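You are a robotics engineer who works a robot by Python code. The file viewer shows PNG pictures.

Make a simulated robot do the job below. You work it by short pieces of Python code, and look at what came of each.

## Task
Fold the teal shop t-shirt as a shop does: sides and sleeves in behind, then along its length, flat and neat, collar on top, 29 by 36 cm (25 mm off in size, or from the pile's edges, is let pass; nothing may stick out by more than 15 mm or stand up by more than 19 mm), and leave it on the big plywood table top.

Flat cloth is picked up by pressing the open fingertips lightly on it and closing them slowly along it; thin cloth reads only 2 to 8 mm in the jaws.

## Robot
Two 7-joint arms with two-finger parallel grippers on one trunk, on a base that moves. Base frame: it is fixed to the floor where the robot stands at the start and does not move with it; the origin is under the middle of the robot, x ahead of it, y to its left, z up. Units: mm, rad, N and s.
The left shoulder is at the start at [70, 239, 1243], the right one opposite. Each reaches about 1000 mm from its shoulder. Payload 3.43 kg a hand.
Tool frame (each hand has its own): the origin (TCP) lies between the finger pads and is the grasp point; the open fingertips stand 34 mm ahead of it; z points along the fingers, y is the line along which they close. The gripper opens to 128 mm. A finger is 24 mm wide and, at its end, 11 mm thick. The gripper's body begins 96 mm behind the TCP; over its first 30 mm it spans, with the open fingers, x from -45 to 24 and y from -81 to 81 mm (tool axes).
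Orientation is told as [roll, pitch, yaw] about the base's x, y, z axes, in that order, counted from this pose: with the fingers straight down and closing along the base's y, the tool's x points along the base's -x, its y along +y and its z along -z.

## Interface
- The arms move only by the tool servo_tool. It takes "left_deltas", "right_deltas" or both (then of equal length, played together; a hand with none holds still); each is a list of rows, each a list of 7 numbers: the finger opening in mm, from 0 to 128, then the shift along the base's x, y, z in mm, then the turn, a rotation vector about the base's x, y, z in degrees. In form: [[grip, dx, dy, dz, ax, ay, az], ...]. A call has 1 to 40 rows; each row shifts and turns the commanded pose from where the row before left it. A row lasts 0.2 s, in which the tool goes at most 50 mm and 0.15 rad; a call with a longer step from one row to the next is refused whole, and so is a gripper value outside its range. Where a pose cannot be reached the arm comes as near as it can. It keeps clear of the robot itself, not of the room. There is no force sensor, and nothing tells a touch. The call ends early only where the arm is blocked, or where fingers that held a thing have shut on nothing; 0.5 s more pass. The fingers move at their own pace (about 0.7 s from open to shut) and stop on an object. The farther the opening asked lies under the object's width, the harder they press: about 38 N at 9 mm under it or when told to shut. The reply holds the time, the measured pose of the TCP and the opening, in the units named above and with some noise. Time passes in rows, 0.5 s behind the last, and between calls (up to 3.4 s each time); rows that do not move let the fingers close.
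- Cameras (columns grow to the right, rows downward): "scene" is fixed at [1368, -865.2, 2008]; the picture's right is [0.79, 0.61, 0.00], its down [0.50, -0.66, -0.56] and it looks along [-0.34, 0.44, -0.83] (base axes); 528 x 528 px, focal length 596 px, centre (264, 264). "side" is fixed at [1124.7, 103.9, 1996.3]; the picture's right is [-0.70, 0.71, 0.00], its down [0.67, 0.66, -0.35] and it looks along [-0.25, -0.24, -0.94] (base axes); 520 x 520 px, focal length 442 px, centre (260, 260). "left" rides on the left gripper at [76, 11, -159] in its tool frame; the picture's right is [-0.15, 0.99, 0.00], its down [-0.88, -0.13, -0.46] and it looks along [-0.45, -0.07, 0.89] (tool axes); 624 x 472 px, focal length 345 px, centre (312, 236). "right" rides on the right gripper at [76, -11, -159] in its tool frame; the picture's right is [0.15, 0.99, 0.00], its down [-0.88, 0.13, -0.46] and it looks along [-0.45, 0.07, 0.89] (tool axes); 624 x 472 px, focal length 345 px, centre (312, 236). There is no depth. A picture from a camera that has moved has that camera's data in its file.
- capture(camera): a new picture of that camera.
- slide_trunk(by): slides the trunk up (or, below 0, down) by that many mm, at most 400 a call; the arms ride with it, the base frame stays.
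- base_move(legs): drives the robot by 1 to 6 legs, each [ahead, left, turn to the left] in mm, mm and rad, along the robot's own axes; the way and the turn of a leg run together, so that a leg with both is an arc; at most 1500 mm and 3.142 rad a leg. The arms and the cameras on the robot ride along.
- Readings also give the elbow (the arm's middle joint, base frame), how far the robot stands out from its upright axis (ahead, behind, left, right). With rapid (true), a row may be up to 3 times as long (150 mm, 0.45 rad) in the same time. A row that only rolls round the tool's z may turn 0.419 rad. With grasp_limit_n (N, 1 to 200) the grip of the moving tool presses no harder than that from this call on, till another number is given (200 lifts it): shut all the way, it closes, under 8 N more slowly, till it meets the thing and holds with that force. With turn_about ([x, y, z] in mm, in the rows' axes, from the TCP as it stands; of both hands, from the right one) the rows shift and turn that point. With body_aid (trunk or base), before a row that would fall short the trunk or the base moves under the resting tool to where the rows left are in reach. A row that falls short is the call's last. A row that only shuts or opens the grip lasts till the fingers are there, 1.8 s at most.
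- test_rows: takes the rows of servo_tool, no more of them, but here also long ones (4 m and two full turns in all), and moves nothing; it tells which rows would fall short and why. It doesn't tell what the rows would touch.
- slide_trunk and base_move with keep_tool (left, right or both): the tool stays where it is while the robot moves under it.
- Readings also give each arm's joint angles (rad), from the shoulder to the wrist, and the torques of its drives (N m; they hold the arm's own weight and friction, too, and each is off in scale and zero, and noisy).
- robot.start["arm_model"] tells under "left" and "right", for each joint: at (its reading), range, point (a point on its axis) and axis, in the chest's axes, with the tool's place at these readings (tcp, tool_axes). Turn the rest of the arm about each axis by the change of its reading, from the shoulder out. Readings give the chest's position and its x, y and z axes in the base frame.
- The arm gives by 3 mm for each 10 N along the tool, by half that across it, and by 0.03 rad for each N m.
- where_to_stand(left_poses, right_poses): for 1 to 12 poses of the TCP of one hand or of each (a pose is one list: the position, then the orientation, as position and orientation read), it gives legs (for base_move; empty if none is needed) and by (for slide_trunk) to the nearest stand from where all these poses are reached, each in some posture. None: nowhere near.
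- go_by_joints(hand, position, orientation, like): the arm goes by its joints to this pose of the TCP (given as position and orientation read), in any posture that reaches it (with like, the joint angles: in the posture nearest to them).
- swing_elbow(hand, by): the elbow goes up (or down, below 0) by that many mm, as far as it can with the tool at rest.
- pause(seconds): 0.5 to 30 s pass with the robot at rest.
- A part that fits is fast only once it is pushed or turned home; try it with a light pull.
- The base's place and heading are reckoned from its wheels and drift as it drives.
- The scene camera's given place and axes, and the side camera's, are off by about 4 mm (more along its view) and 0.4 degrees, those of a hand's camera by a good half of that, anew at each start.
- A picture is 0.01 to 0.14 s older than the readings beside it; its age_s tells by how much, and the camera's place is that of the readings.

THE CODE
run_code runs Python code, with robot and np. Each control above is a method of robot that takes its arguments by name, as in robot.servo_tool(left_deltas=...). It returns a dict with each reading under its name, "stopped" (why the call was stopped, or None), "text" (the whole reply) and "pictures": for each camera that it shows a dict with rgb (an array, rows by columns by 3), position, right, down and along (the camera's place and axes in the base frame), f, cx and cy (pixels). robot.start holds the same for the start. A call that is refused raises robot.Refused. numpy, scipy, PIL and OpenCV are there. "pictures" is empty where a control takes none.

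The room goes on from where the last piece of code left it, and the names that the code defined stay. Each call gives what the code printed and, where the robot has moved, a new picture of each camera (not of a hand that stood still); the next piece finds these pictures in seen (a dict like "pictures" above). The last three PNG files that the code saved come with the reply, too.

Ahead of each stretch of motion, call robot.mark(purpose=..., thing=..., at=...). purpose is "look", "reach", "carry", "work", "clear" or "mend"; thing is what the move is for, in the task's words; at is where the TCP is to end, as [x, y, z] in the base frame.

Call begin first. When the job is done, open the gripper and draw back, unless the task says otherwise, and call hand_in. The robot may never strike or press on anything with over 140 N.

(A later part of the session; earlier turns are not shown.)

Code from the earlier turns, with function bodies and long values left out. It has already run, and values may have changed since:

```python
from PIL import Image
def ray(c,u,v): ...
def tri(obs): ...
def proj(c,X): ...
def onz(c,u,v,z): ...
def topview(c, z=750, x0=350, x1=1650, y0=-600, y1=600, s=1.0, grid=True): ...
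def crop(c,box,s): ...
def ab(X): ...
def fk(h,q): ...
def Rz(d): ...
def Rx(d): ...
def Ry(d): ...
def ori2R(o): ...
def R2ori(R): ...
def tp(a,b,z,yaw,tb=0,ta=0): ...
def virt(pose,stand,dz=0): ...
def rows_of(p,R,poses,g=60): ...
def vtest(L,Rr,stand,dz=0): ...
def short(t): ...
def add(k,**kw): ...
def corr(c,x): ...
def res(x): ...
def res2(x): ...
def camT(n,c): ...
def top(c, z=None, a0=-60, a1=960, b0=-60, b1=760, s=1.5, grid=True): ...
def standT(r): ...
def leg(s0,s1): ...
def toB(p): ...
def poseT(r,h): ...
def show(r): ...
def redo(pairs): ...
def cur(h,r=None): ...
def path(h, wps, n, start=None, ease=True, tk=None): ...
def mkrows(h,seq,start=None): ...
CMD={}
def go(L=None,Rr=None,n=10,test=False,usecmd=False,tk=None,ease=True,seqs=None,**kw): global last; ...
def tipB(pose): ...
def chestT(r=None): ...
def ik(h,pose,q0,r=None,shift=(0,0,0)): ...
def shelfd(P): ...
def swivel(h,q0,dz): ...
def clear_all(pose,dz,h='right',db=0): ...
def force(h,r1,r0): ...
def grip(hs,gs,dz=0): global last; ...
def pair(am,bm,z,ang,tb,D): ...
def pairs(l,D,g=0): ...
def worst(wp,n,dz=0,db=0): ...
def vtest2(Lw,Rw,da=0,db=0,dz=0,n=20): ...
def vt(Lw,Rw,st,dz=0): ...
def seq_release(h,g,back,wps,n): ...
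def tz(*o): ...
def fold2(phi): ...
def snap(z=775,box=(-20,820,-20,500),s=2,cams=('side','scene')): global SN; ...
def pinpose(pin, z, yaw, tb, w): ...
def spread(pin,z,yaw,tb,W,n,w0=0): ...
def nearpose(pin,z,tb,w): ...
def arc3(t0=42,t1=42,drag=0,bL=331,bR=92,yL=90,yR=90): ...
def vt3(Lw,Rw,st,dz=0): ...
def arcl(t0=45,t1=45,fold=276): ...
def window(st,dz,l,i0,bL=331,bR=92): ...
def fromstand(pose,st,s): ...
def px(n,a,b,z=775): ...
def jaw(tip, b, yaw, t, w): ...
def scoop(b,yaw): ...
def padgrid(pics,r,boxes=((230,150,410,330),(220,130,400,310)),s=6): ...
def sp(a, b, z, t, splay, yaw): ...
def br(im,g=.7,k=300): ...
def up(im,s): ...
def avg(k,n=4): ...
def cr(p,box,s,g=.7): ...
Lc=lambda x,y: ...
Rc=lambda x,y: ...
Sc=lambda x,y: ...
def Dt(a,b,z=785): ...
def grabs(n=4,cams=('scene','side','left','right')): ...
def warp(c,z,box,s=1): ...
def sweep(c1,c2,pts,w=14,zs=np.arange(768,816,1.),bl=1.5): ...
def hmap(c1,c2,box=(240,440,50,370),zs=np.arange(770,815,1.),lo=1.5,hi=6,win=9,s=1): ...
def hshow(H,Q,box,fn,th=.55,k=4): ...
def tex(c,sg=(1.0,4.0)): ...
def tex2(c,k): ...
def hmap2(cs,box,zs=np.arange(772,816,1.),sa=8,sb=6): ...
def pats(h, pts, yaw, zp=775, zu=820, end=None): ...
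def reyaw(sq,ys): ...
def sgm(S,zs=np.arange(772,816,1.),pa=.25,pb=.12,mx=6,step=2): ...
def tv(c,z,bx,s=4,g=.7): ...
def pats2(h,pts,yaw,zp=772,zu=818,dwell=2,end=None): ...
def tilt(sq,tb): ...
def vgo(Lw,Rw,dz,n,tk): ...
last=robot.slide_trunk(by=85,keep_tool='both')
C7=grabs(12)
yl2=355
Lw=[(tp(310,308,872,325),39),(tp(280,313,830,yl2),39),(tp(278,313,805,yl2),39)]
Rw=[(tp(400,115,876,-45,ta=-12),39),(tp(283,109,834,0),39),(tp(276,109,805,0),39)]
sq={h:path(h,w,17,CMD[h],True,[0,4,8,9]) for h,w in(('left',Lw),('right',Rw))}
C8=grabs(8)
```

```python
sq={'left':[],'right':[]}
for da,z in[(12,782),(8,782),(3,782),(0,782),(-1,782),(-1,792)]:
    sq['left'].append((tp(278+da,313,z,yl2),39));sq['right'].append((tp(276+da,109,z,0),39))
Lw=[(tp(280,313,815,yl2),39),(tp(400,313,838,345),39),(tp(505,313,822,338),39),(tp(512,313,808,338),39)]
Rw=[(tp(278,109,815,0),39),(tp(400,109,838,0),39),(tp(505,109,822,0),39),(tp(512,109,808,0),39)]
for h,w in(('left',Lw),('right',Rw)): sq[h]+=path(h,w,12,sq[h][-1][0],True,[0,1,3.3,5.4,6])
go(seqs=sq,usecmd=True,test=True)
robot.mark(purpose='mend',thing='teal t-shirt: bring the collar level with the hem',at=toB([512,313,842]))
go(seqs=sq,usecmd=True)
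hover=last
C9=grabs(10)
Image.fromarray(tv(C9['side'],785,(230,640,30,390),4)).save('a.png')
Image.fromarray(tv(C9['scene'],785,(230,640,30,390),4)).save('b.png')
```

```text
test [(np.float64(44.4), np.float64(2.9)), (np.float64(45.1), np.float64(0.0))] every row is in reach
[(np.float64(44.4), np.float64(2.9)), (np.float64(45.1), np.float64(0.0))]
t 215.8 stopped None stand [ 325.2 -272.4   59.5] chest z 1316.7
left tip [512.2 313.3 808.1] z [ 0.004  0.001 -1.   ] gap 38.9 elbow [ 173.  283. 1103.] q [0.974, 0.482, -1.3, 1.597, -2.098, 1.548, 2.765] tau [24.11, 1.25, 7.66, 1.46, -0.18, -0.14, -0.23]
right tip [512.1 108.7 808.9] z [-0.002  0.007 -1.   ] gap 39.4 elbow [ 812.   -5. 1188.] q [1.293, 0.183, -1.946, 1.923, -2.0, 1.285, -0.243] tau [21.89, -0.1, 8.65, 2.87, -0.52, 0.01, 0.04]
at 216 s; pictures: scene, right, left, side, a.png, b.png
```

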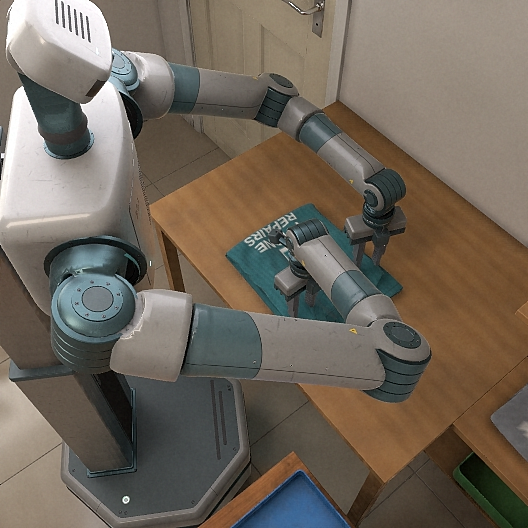

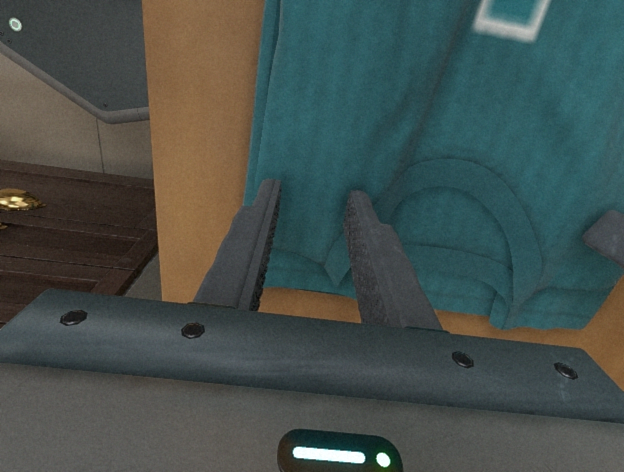

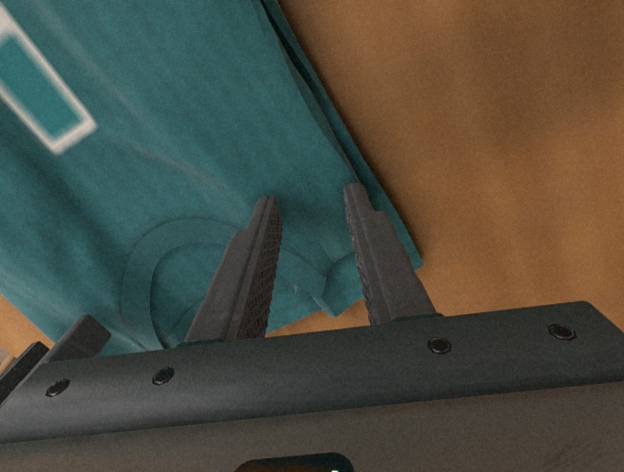

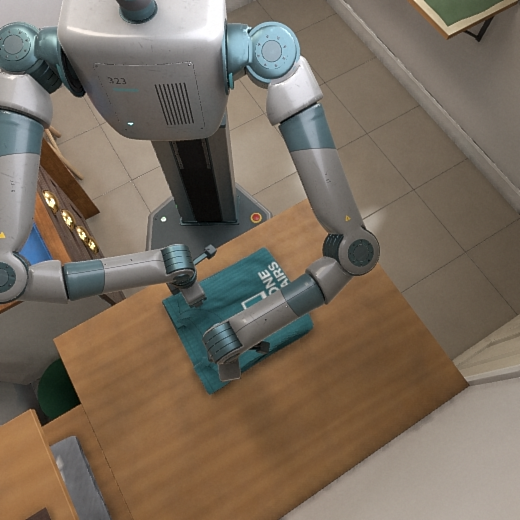

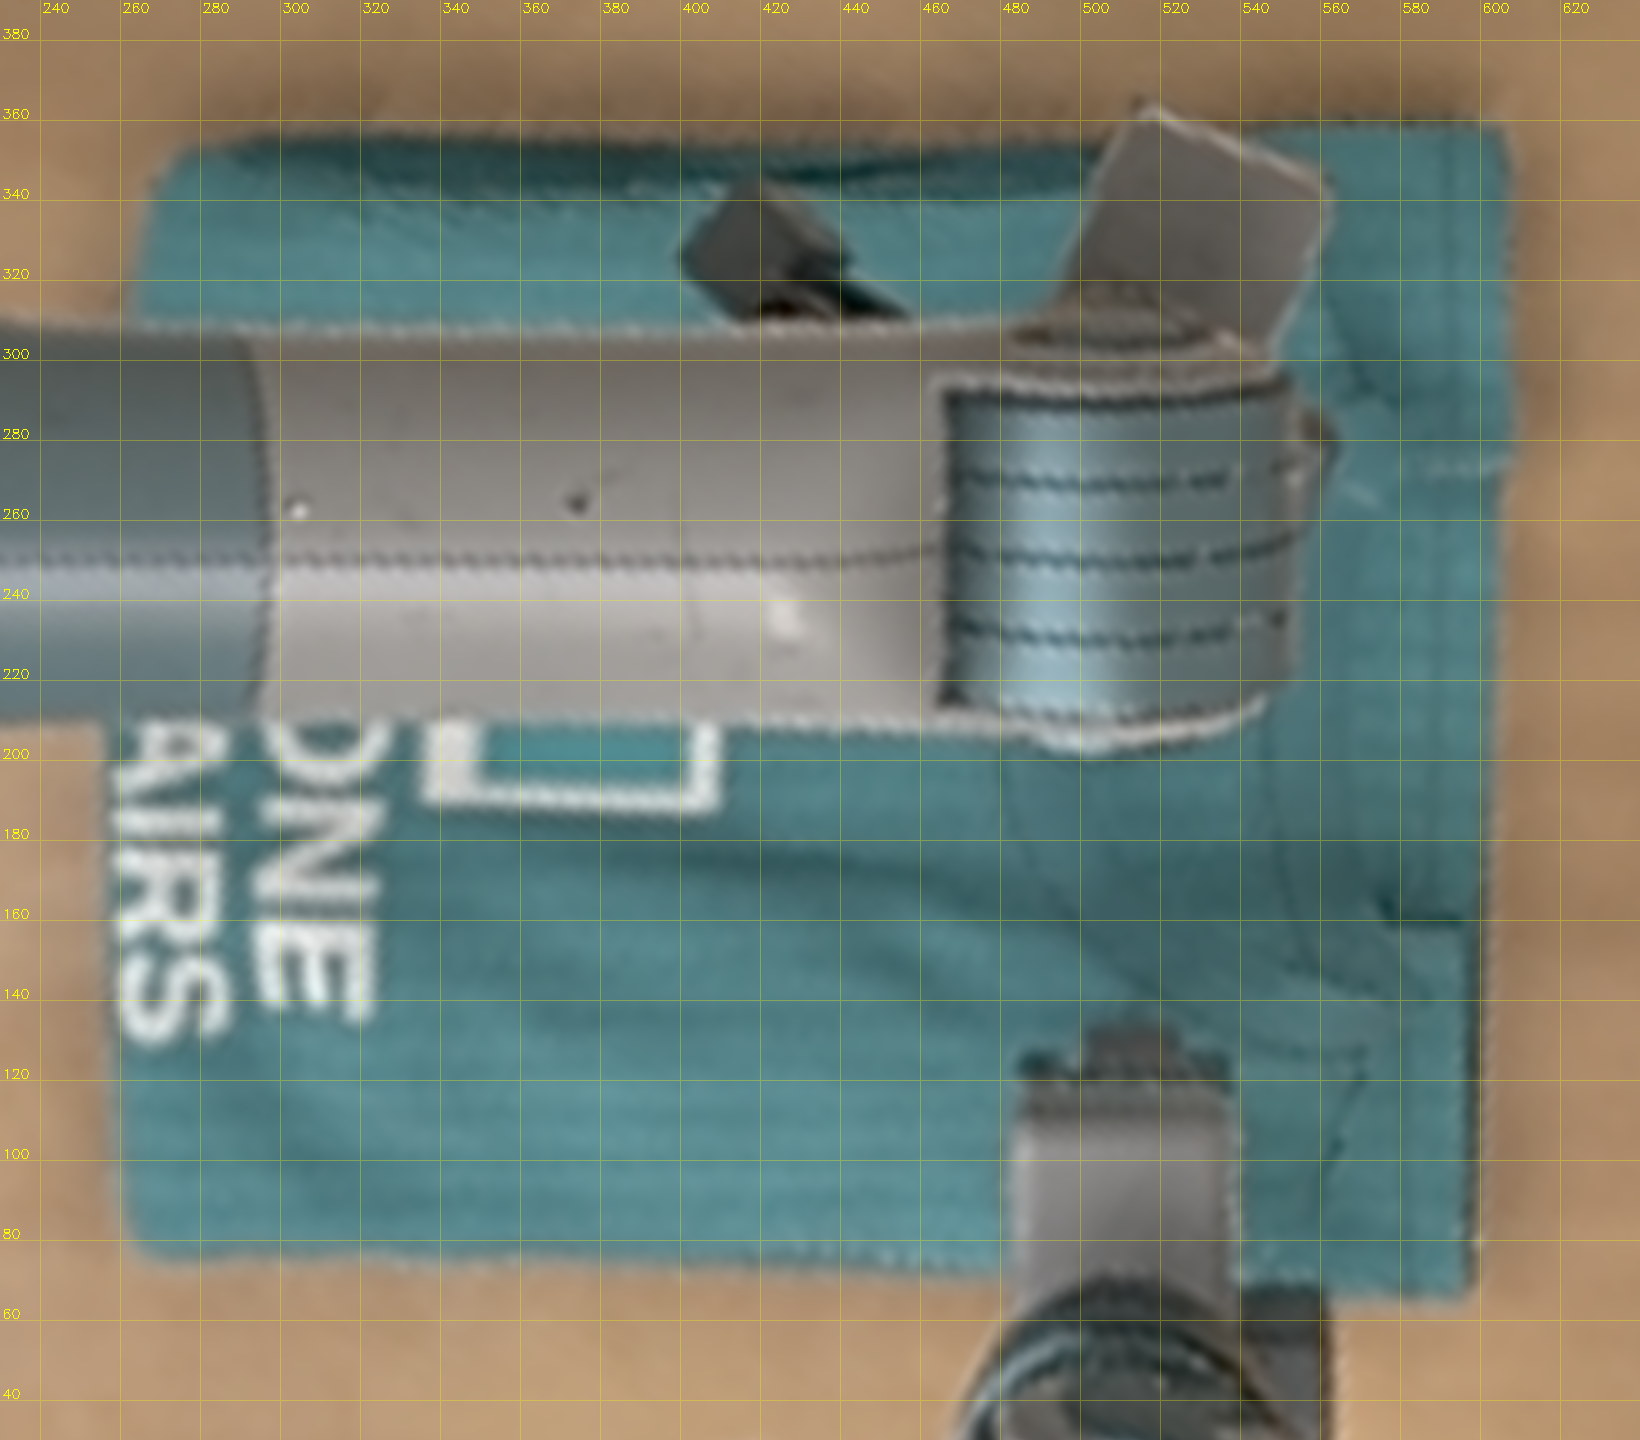

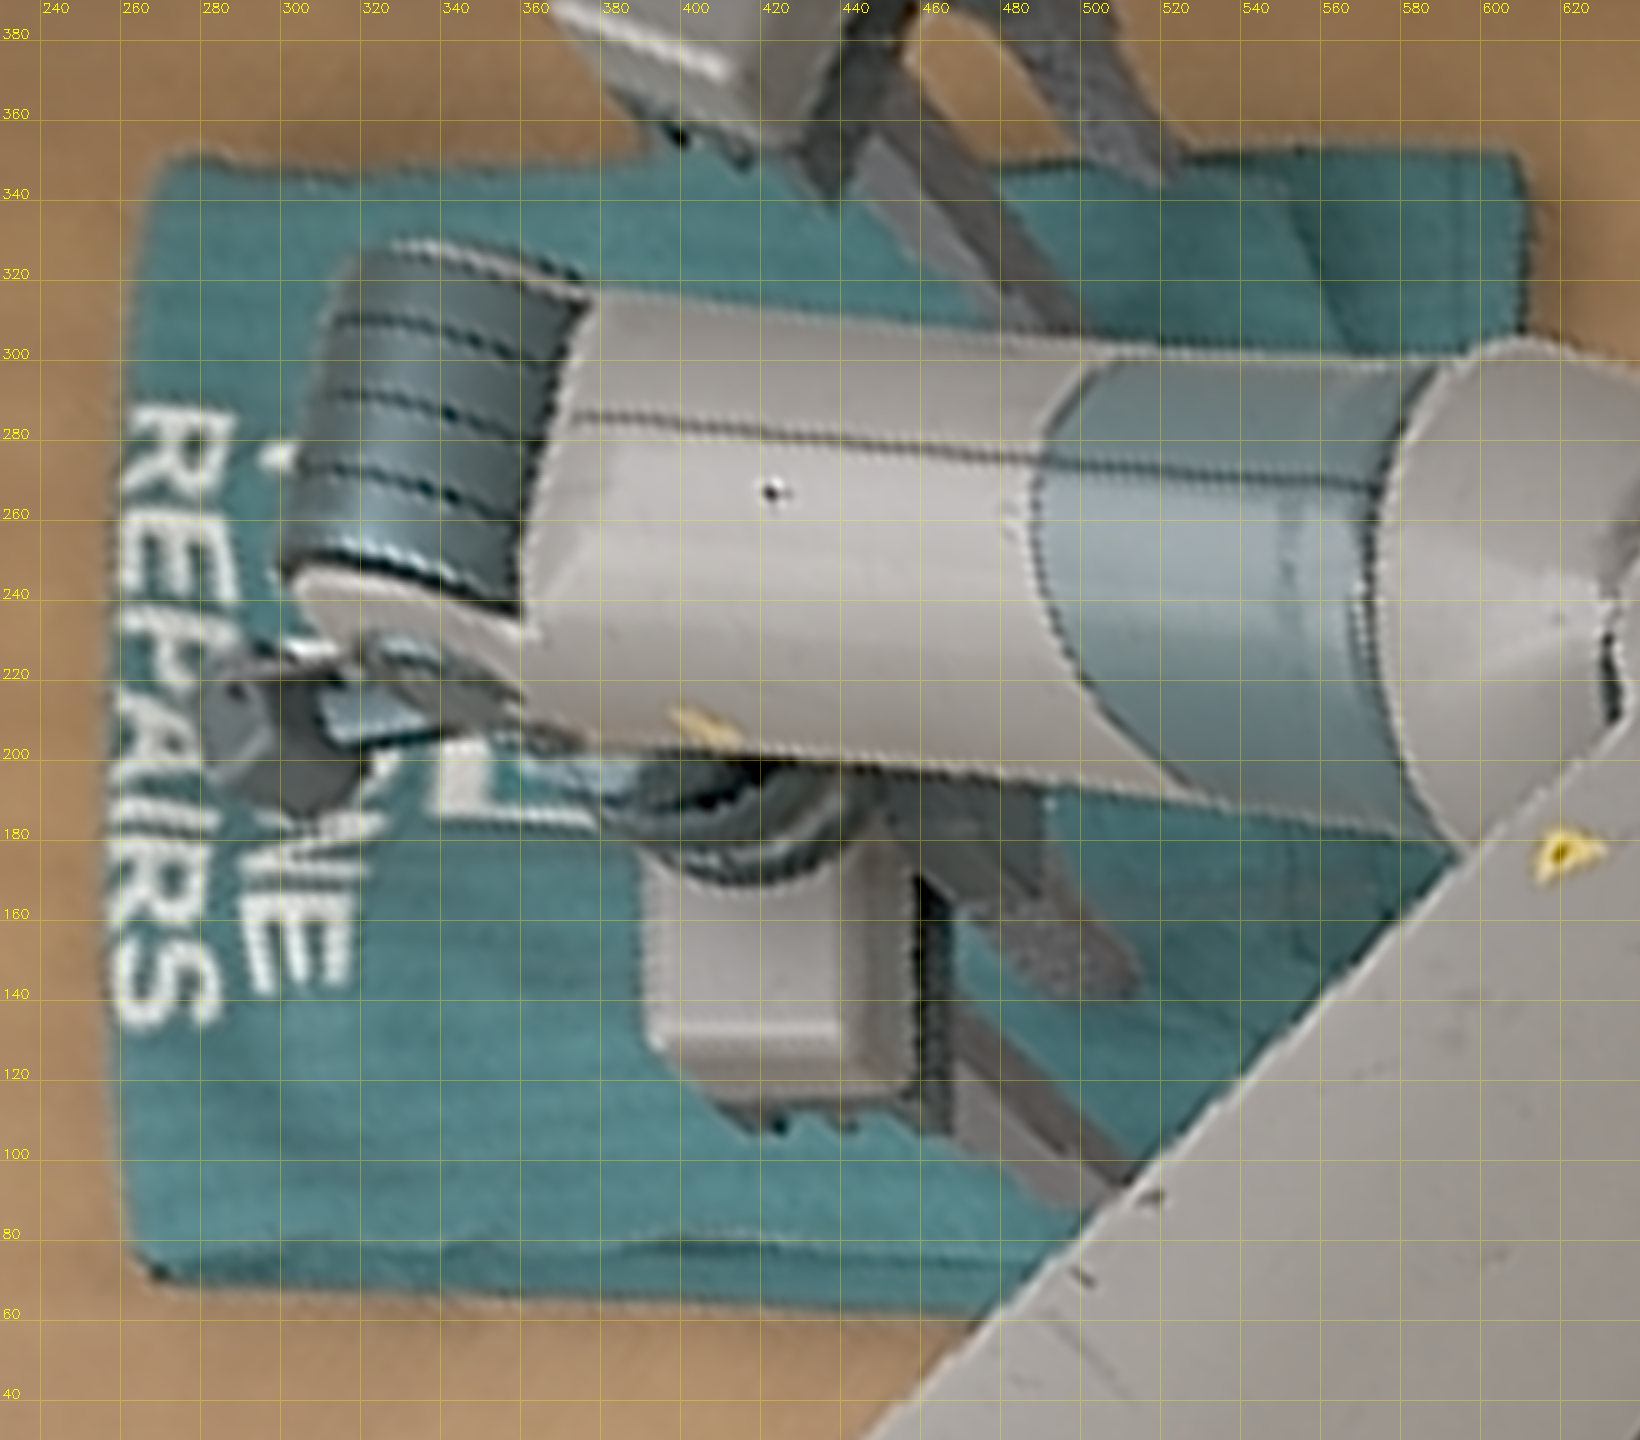

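```python
sq={'left':[],'right':[]}
for da,z in[(0,798),(0,790),(0,785.5),(1,785),(4,785),(8,785),(12,785),(14,785)]:
    sq['left'].append((tp(512+da,313,z,338),39));sq['right'].append((tp(512+da,109,z-.8,0),39))
go(seqs=sq,usecmd=True)
C10=grabs(10)
Image.fromarray(tv(C10['side'],785,(230,640,30,390),4)).save('a.png')
Image.fromarray(tv(C10['scene'],785,(230,640,30,390),4)).save('b.png')
```

```text
[(np.float64(10.0), np.float64(0.0)), (np.float64(10.8), np.float64(0.0))]
t 217.9 stopped None stand [ 325.2 -272.4   59.5] chest z 1316.7
left tip [526.3 313.3 784.8] z [ 0.004  0.001 -1.   ] gap 38.9 elbow [ 189.  276. 1092.] q [0.956, 0.438, -1.311, 1.52, -2.122, 1.513, 2.742] tau [25.11, -0.62, 7.34, 0.98, -0.13, -0.29, -0.3]
right tip [525.4 109.4 785. ] z [-0.002  0.007 -1.   ] gap 39.4 elbow [ 818.  -14. 1176.] q [1.262, 0.204, -1.967, 1.885, -2.032, 1.25, -0.283] tau [22.1, 0.24, 8.03, 3.07, -0.33, 0.17, 0.05]
at 218 s; pictures: scene, right, left, side, a.png, b.png
```

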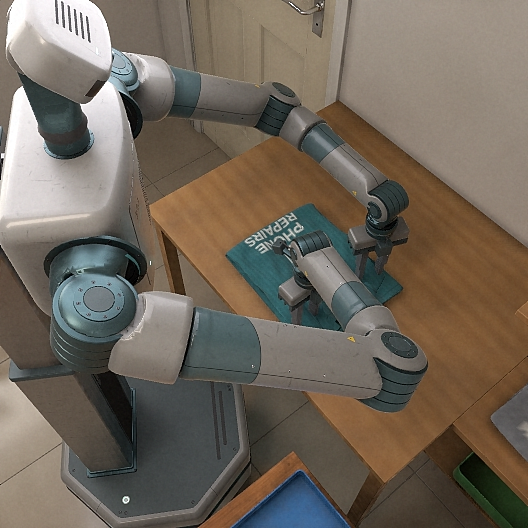

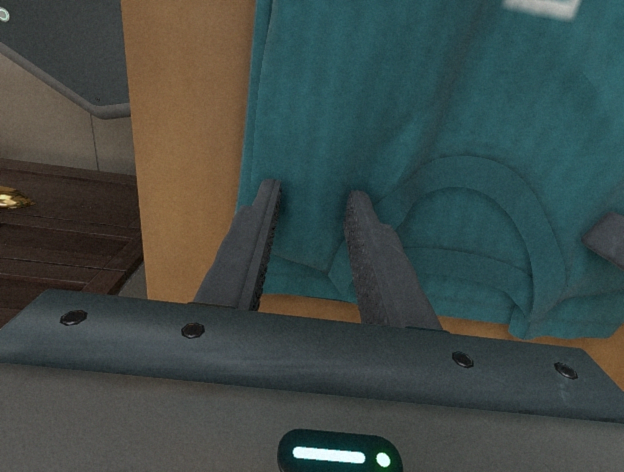

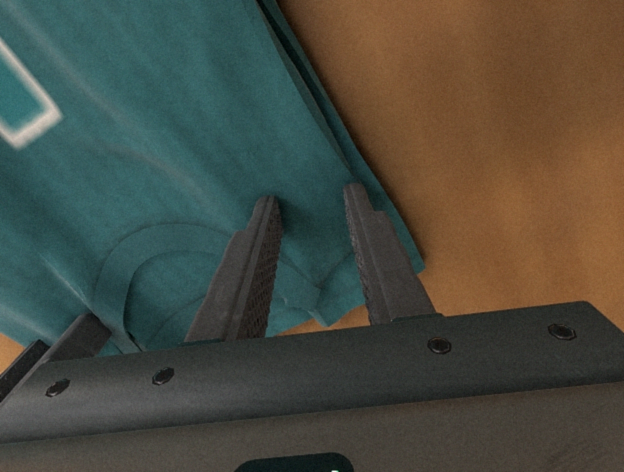

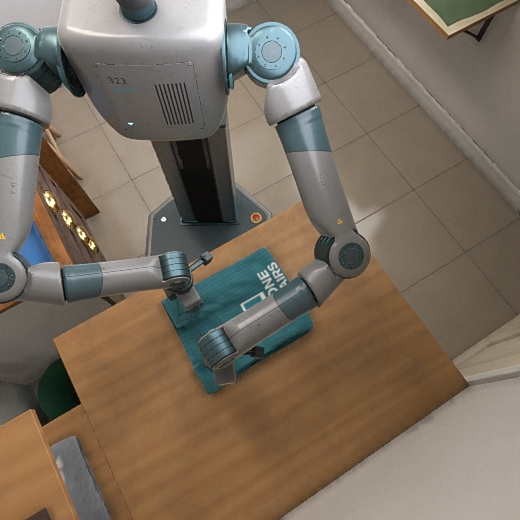

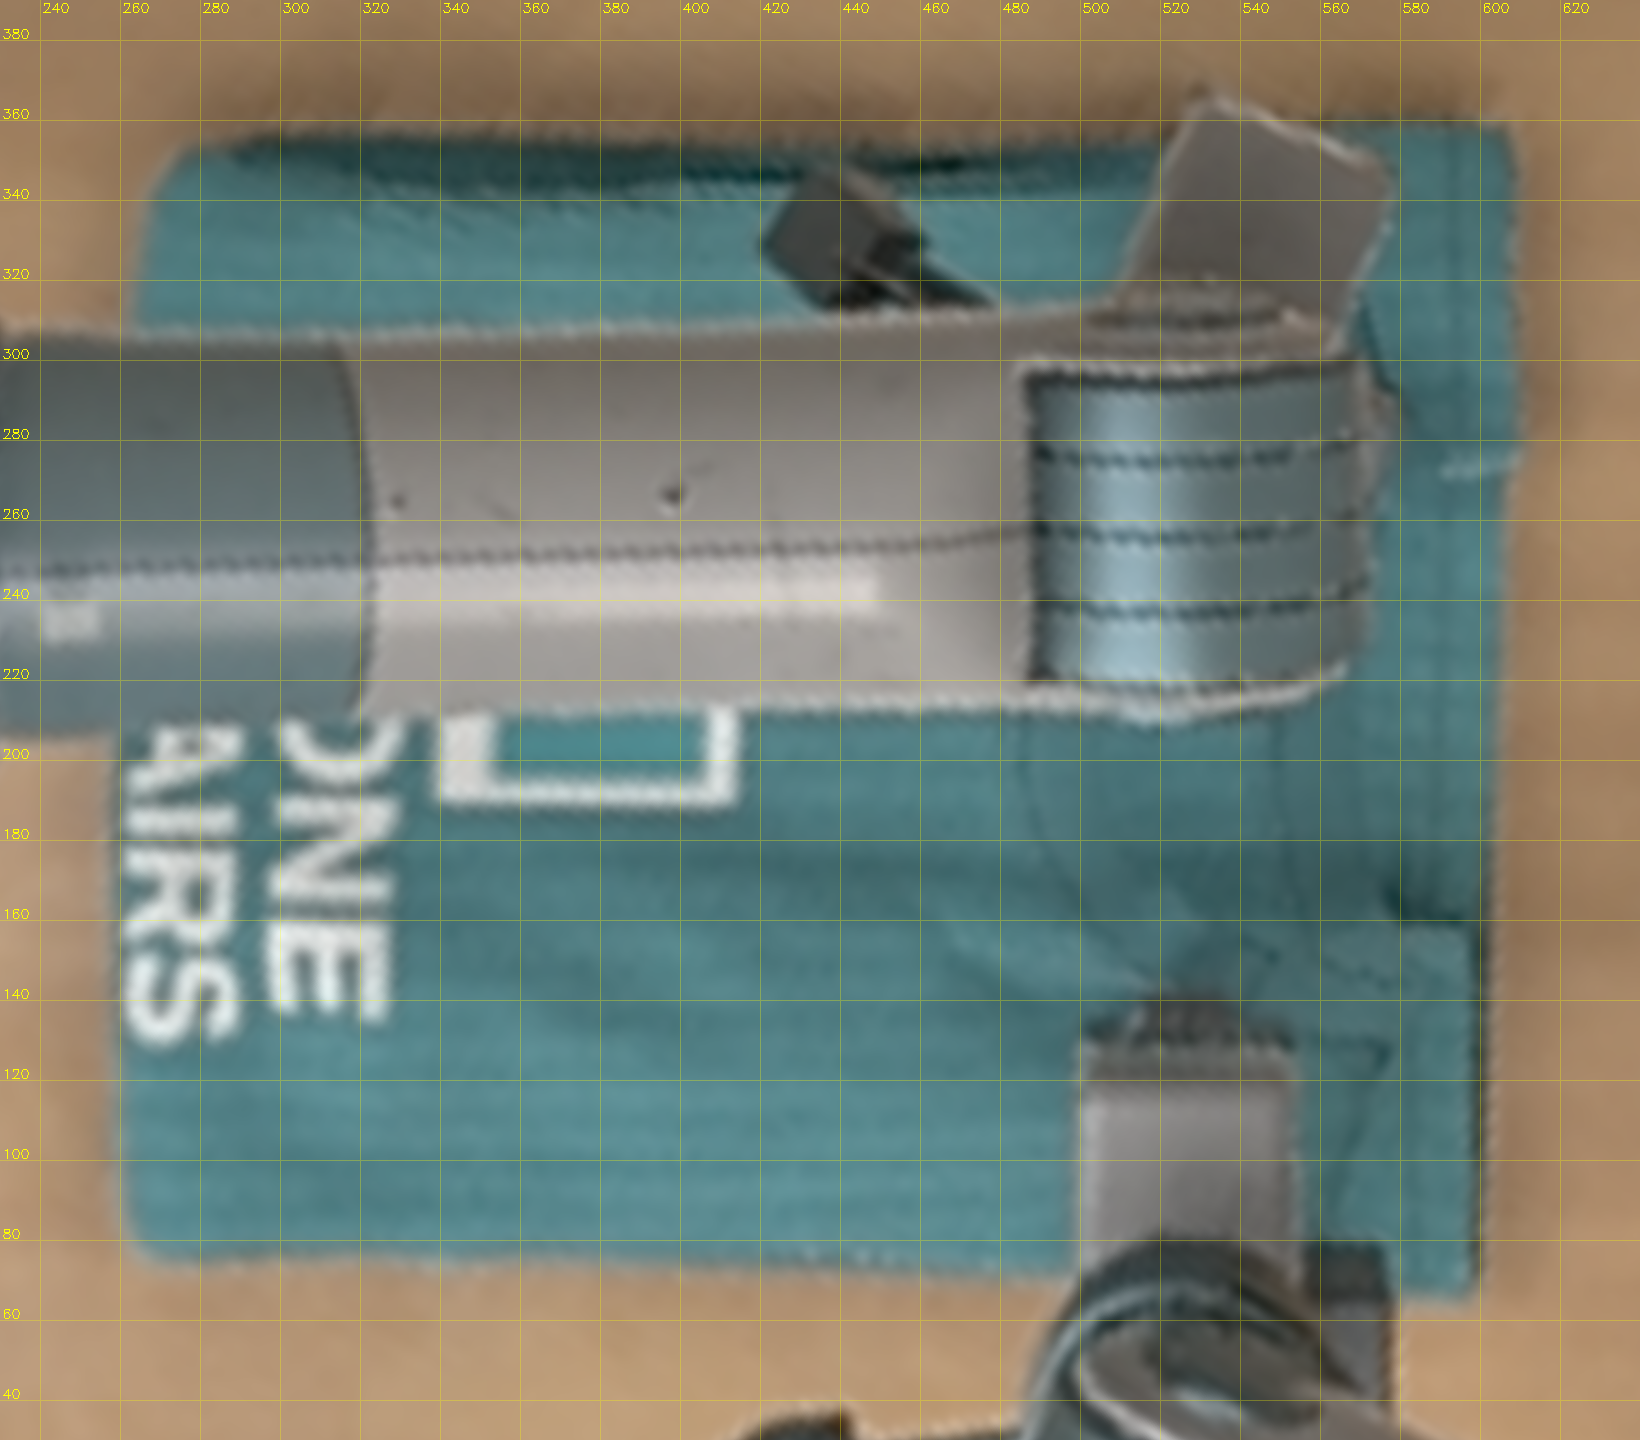

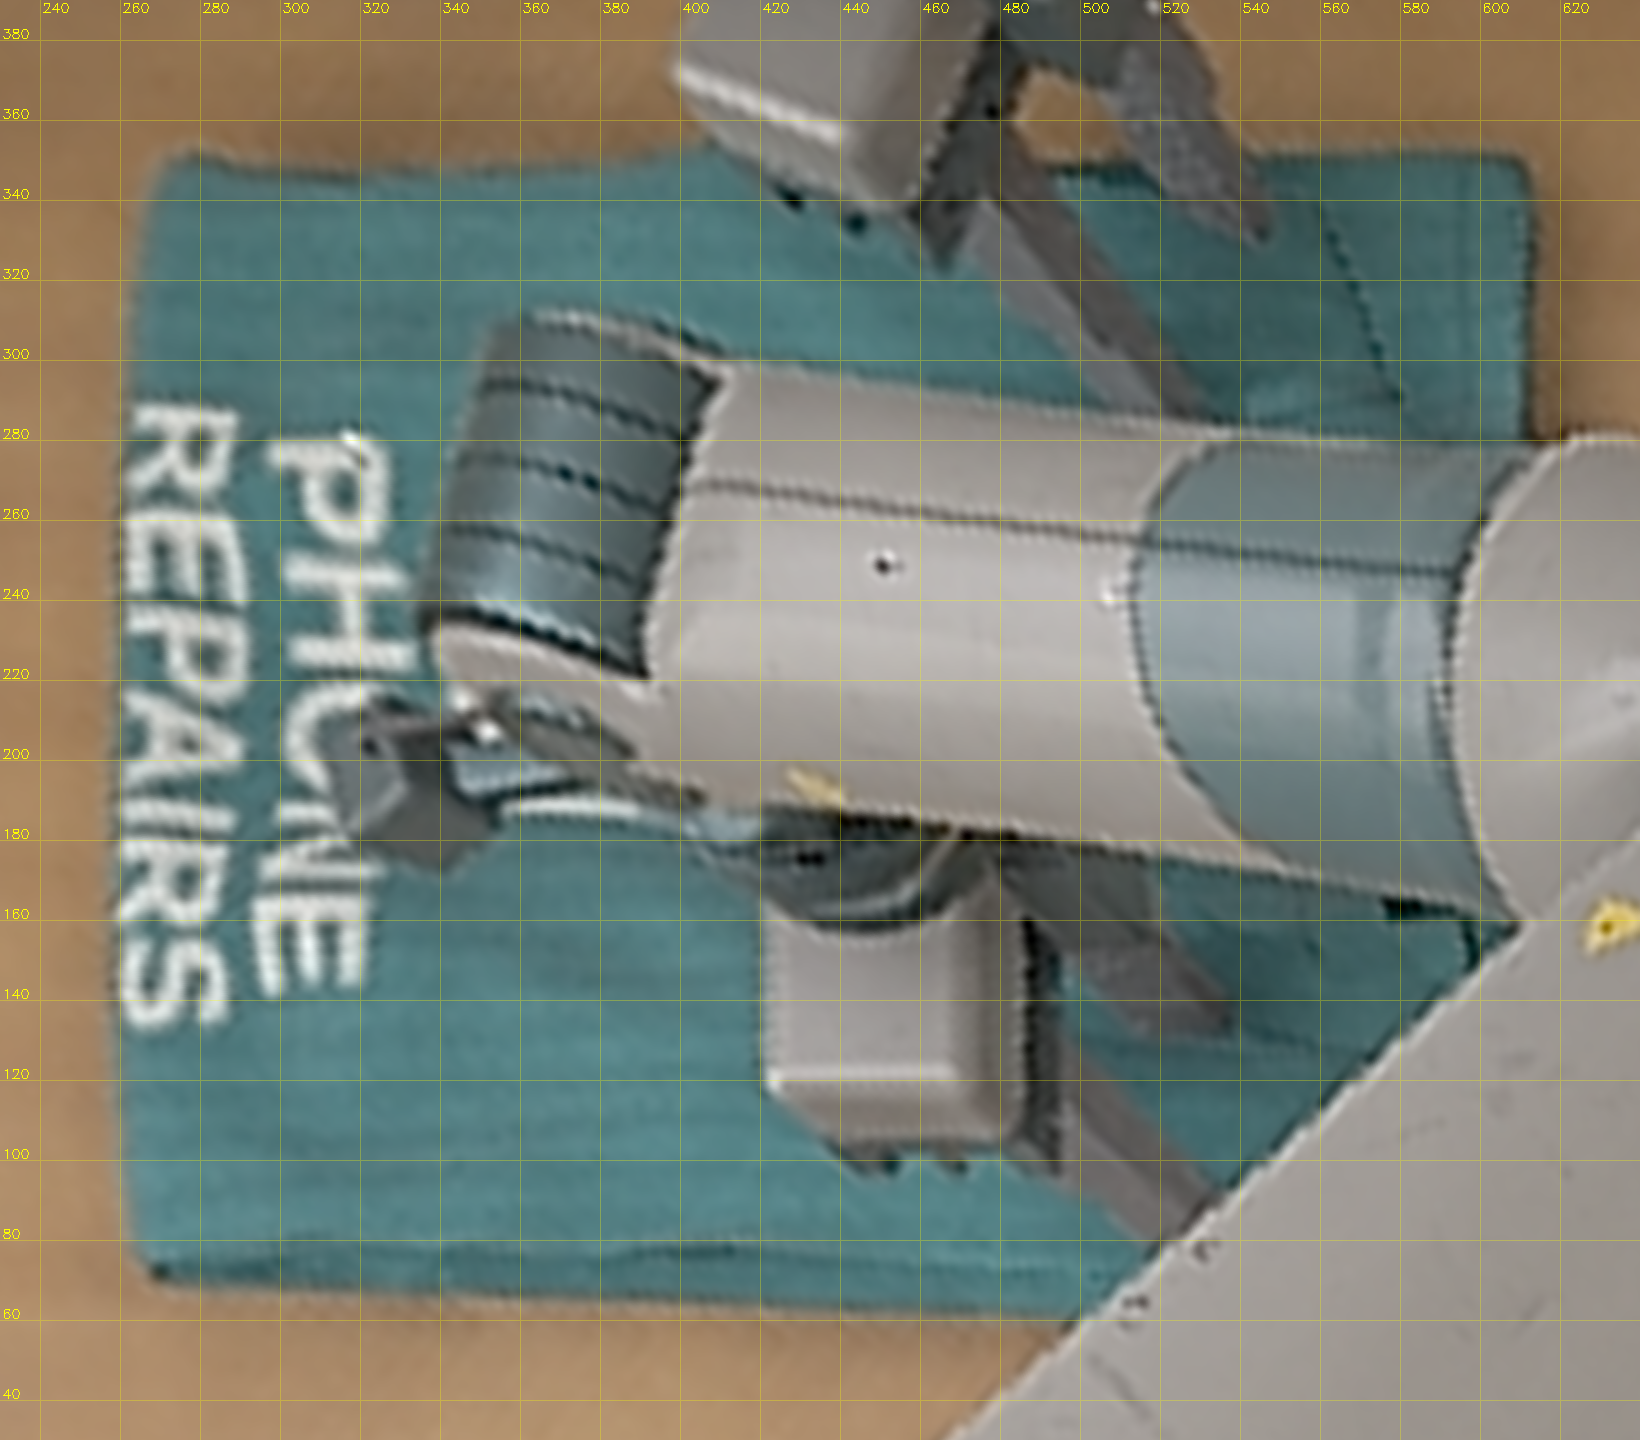

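```python
sq={'left':[],'right':[]}
for da,z in[(14.5,783.5),(17,783),(20,783),(23,783),(26,783)]:
    sq['left'].append((tp(512+da,313,z,338),39));sq['right'].append((tp(512+da,109,z-.8,0),39))
go(seqs=sq,usecmd=True)
C11=grabs(10)
Image.fromarray(tv(C11['side'],785,(230,640,30,390),4)).save('a.png')
Image.fromarray(tv(C11['scene'],785,(230,640,30,390),4)).save('b.png')
Image.fromarray(np.hstack([tv(C11[k],783,(480,640,50,370),4,g=.55) for k in('left','right')])).save('c.png')
```

```text
[(np.float64(3.0), np.float64(0.0)), (np.float64(3.0), np.float64(0.0))]
t 219.4 stopped None stand [ 325.2 -272.4   59.5] chest z 1316.7
left tip [538.1 313.3 783.3] z [ 0.003 -0.001 -1.   ] gap 38.9 elbow [ 201.  274. 1092.] q [0.962, 0.41, -1.311, 1.485, -2.124, 1.511, 2.735] tau [25.08, -0.61, 7.24, 1.38, -0.27, -0.18, -0.22]
right tip [537.5 108.8 782.9] z [-0.002  0.005 -1.   ] gap 39.4 elbow [ 827.  -20. 1177.] q [1.265, 0.229, -1.97, 1.885, -2.032, 1.239, -0.304] tau [22.23, 0.84, 8.09, 3.04, -0.43, 0.21, 0.1]
at 220 s; pictures: scene, right, left, side, a.png, b.png, c.png
```

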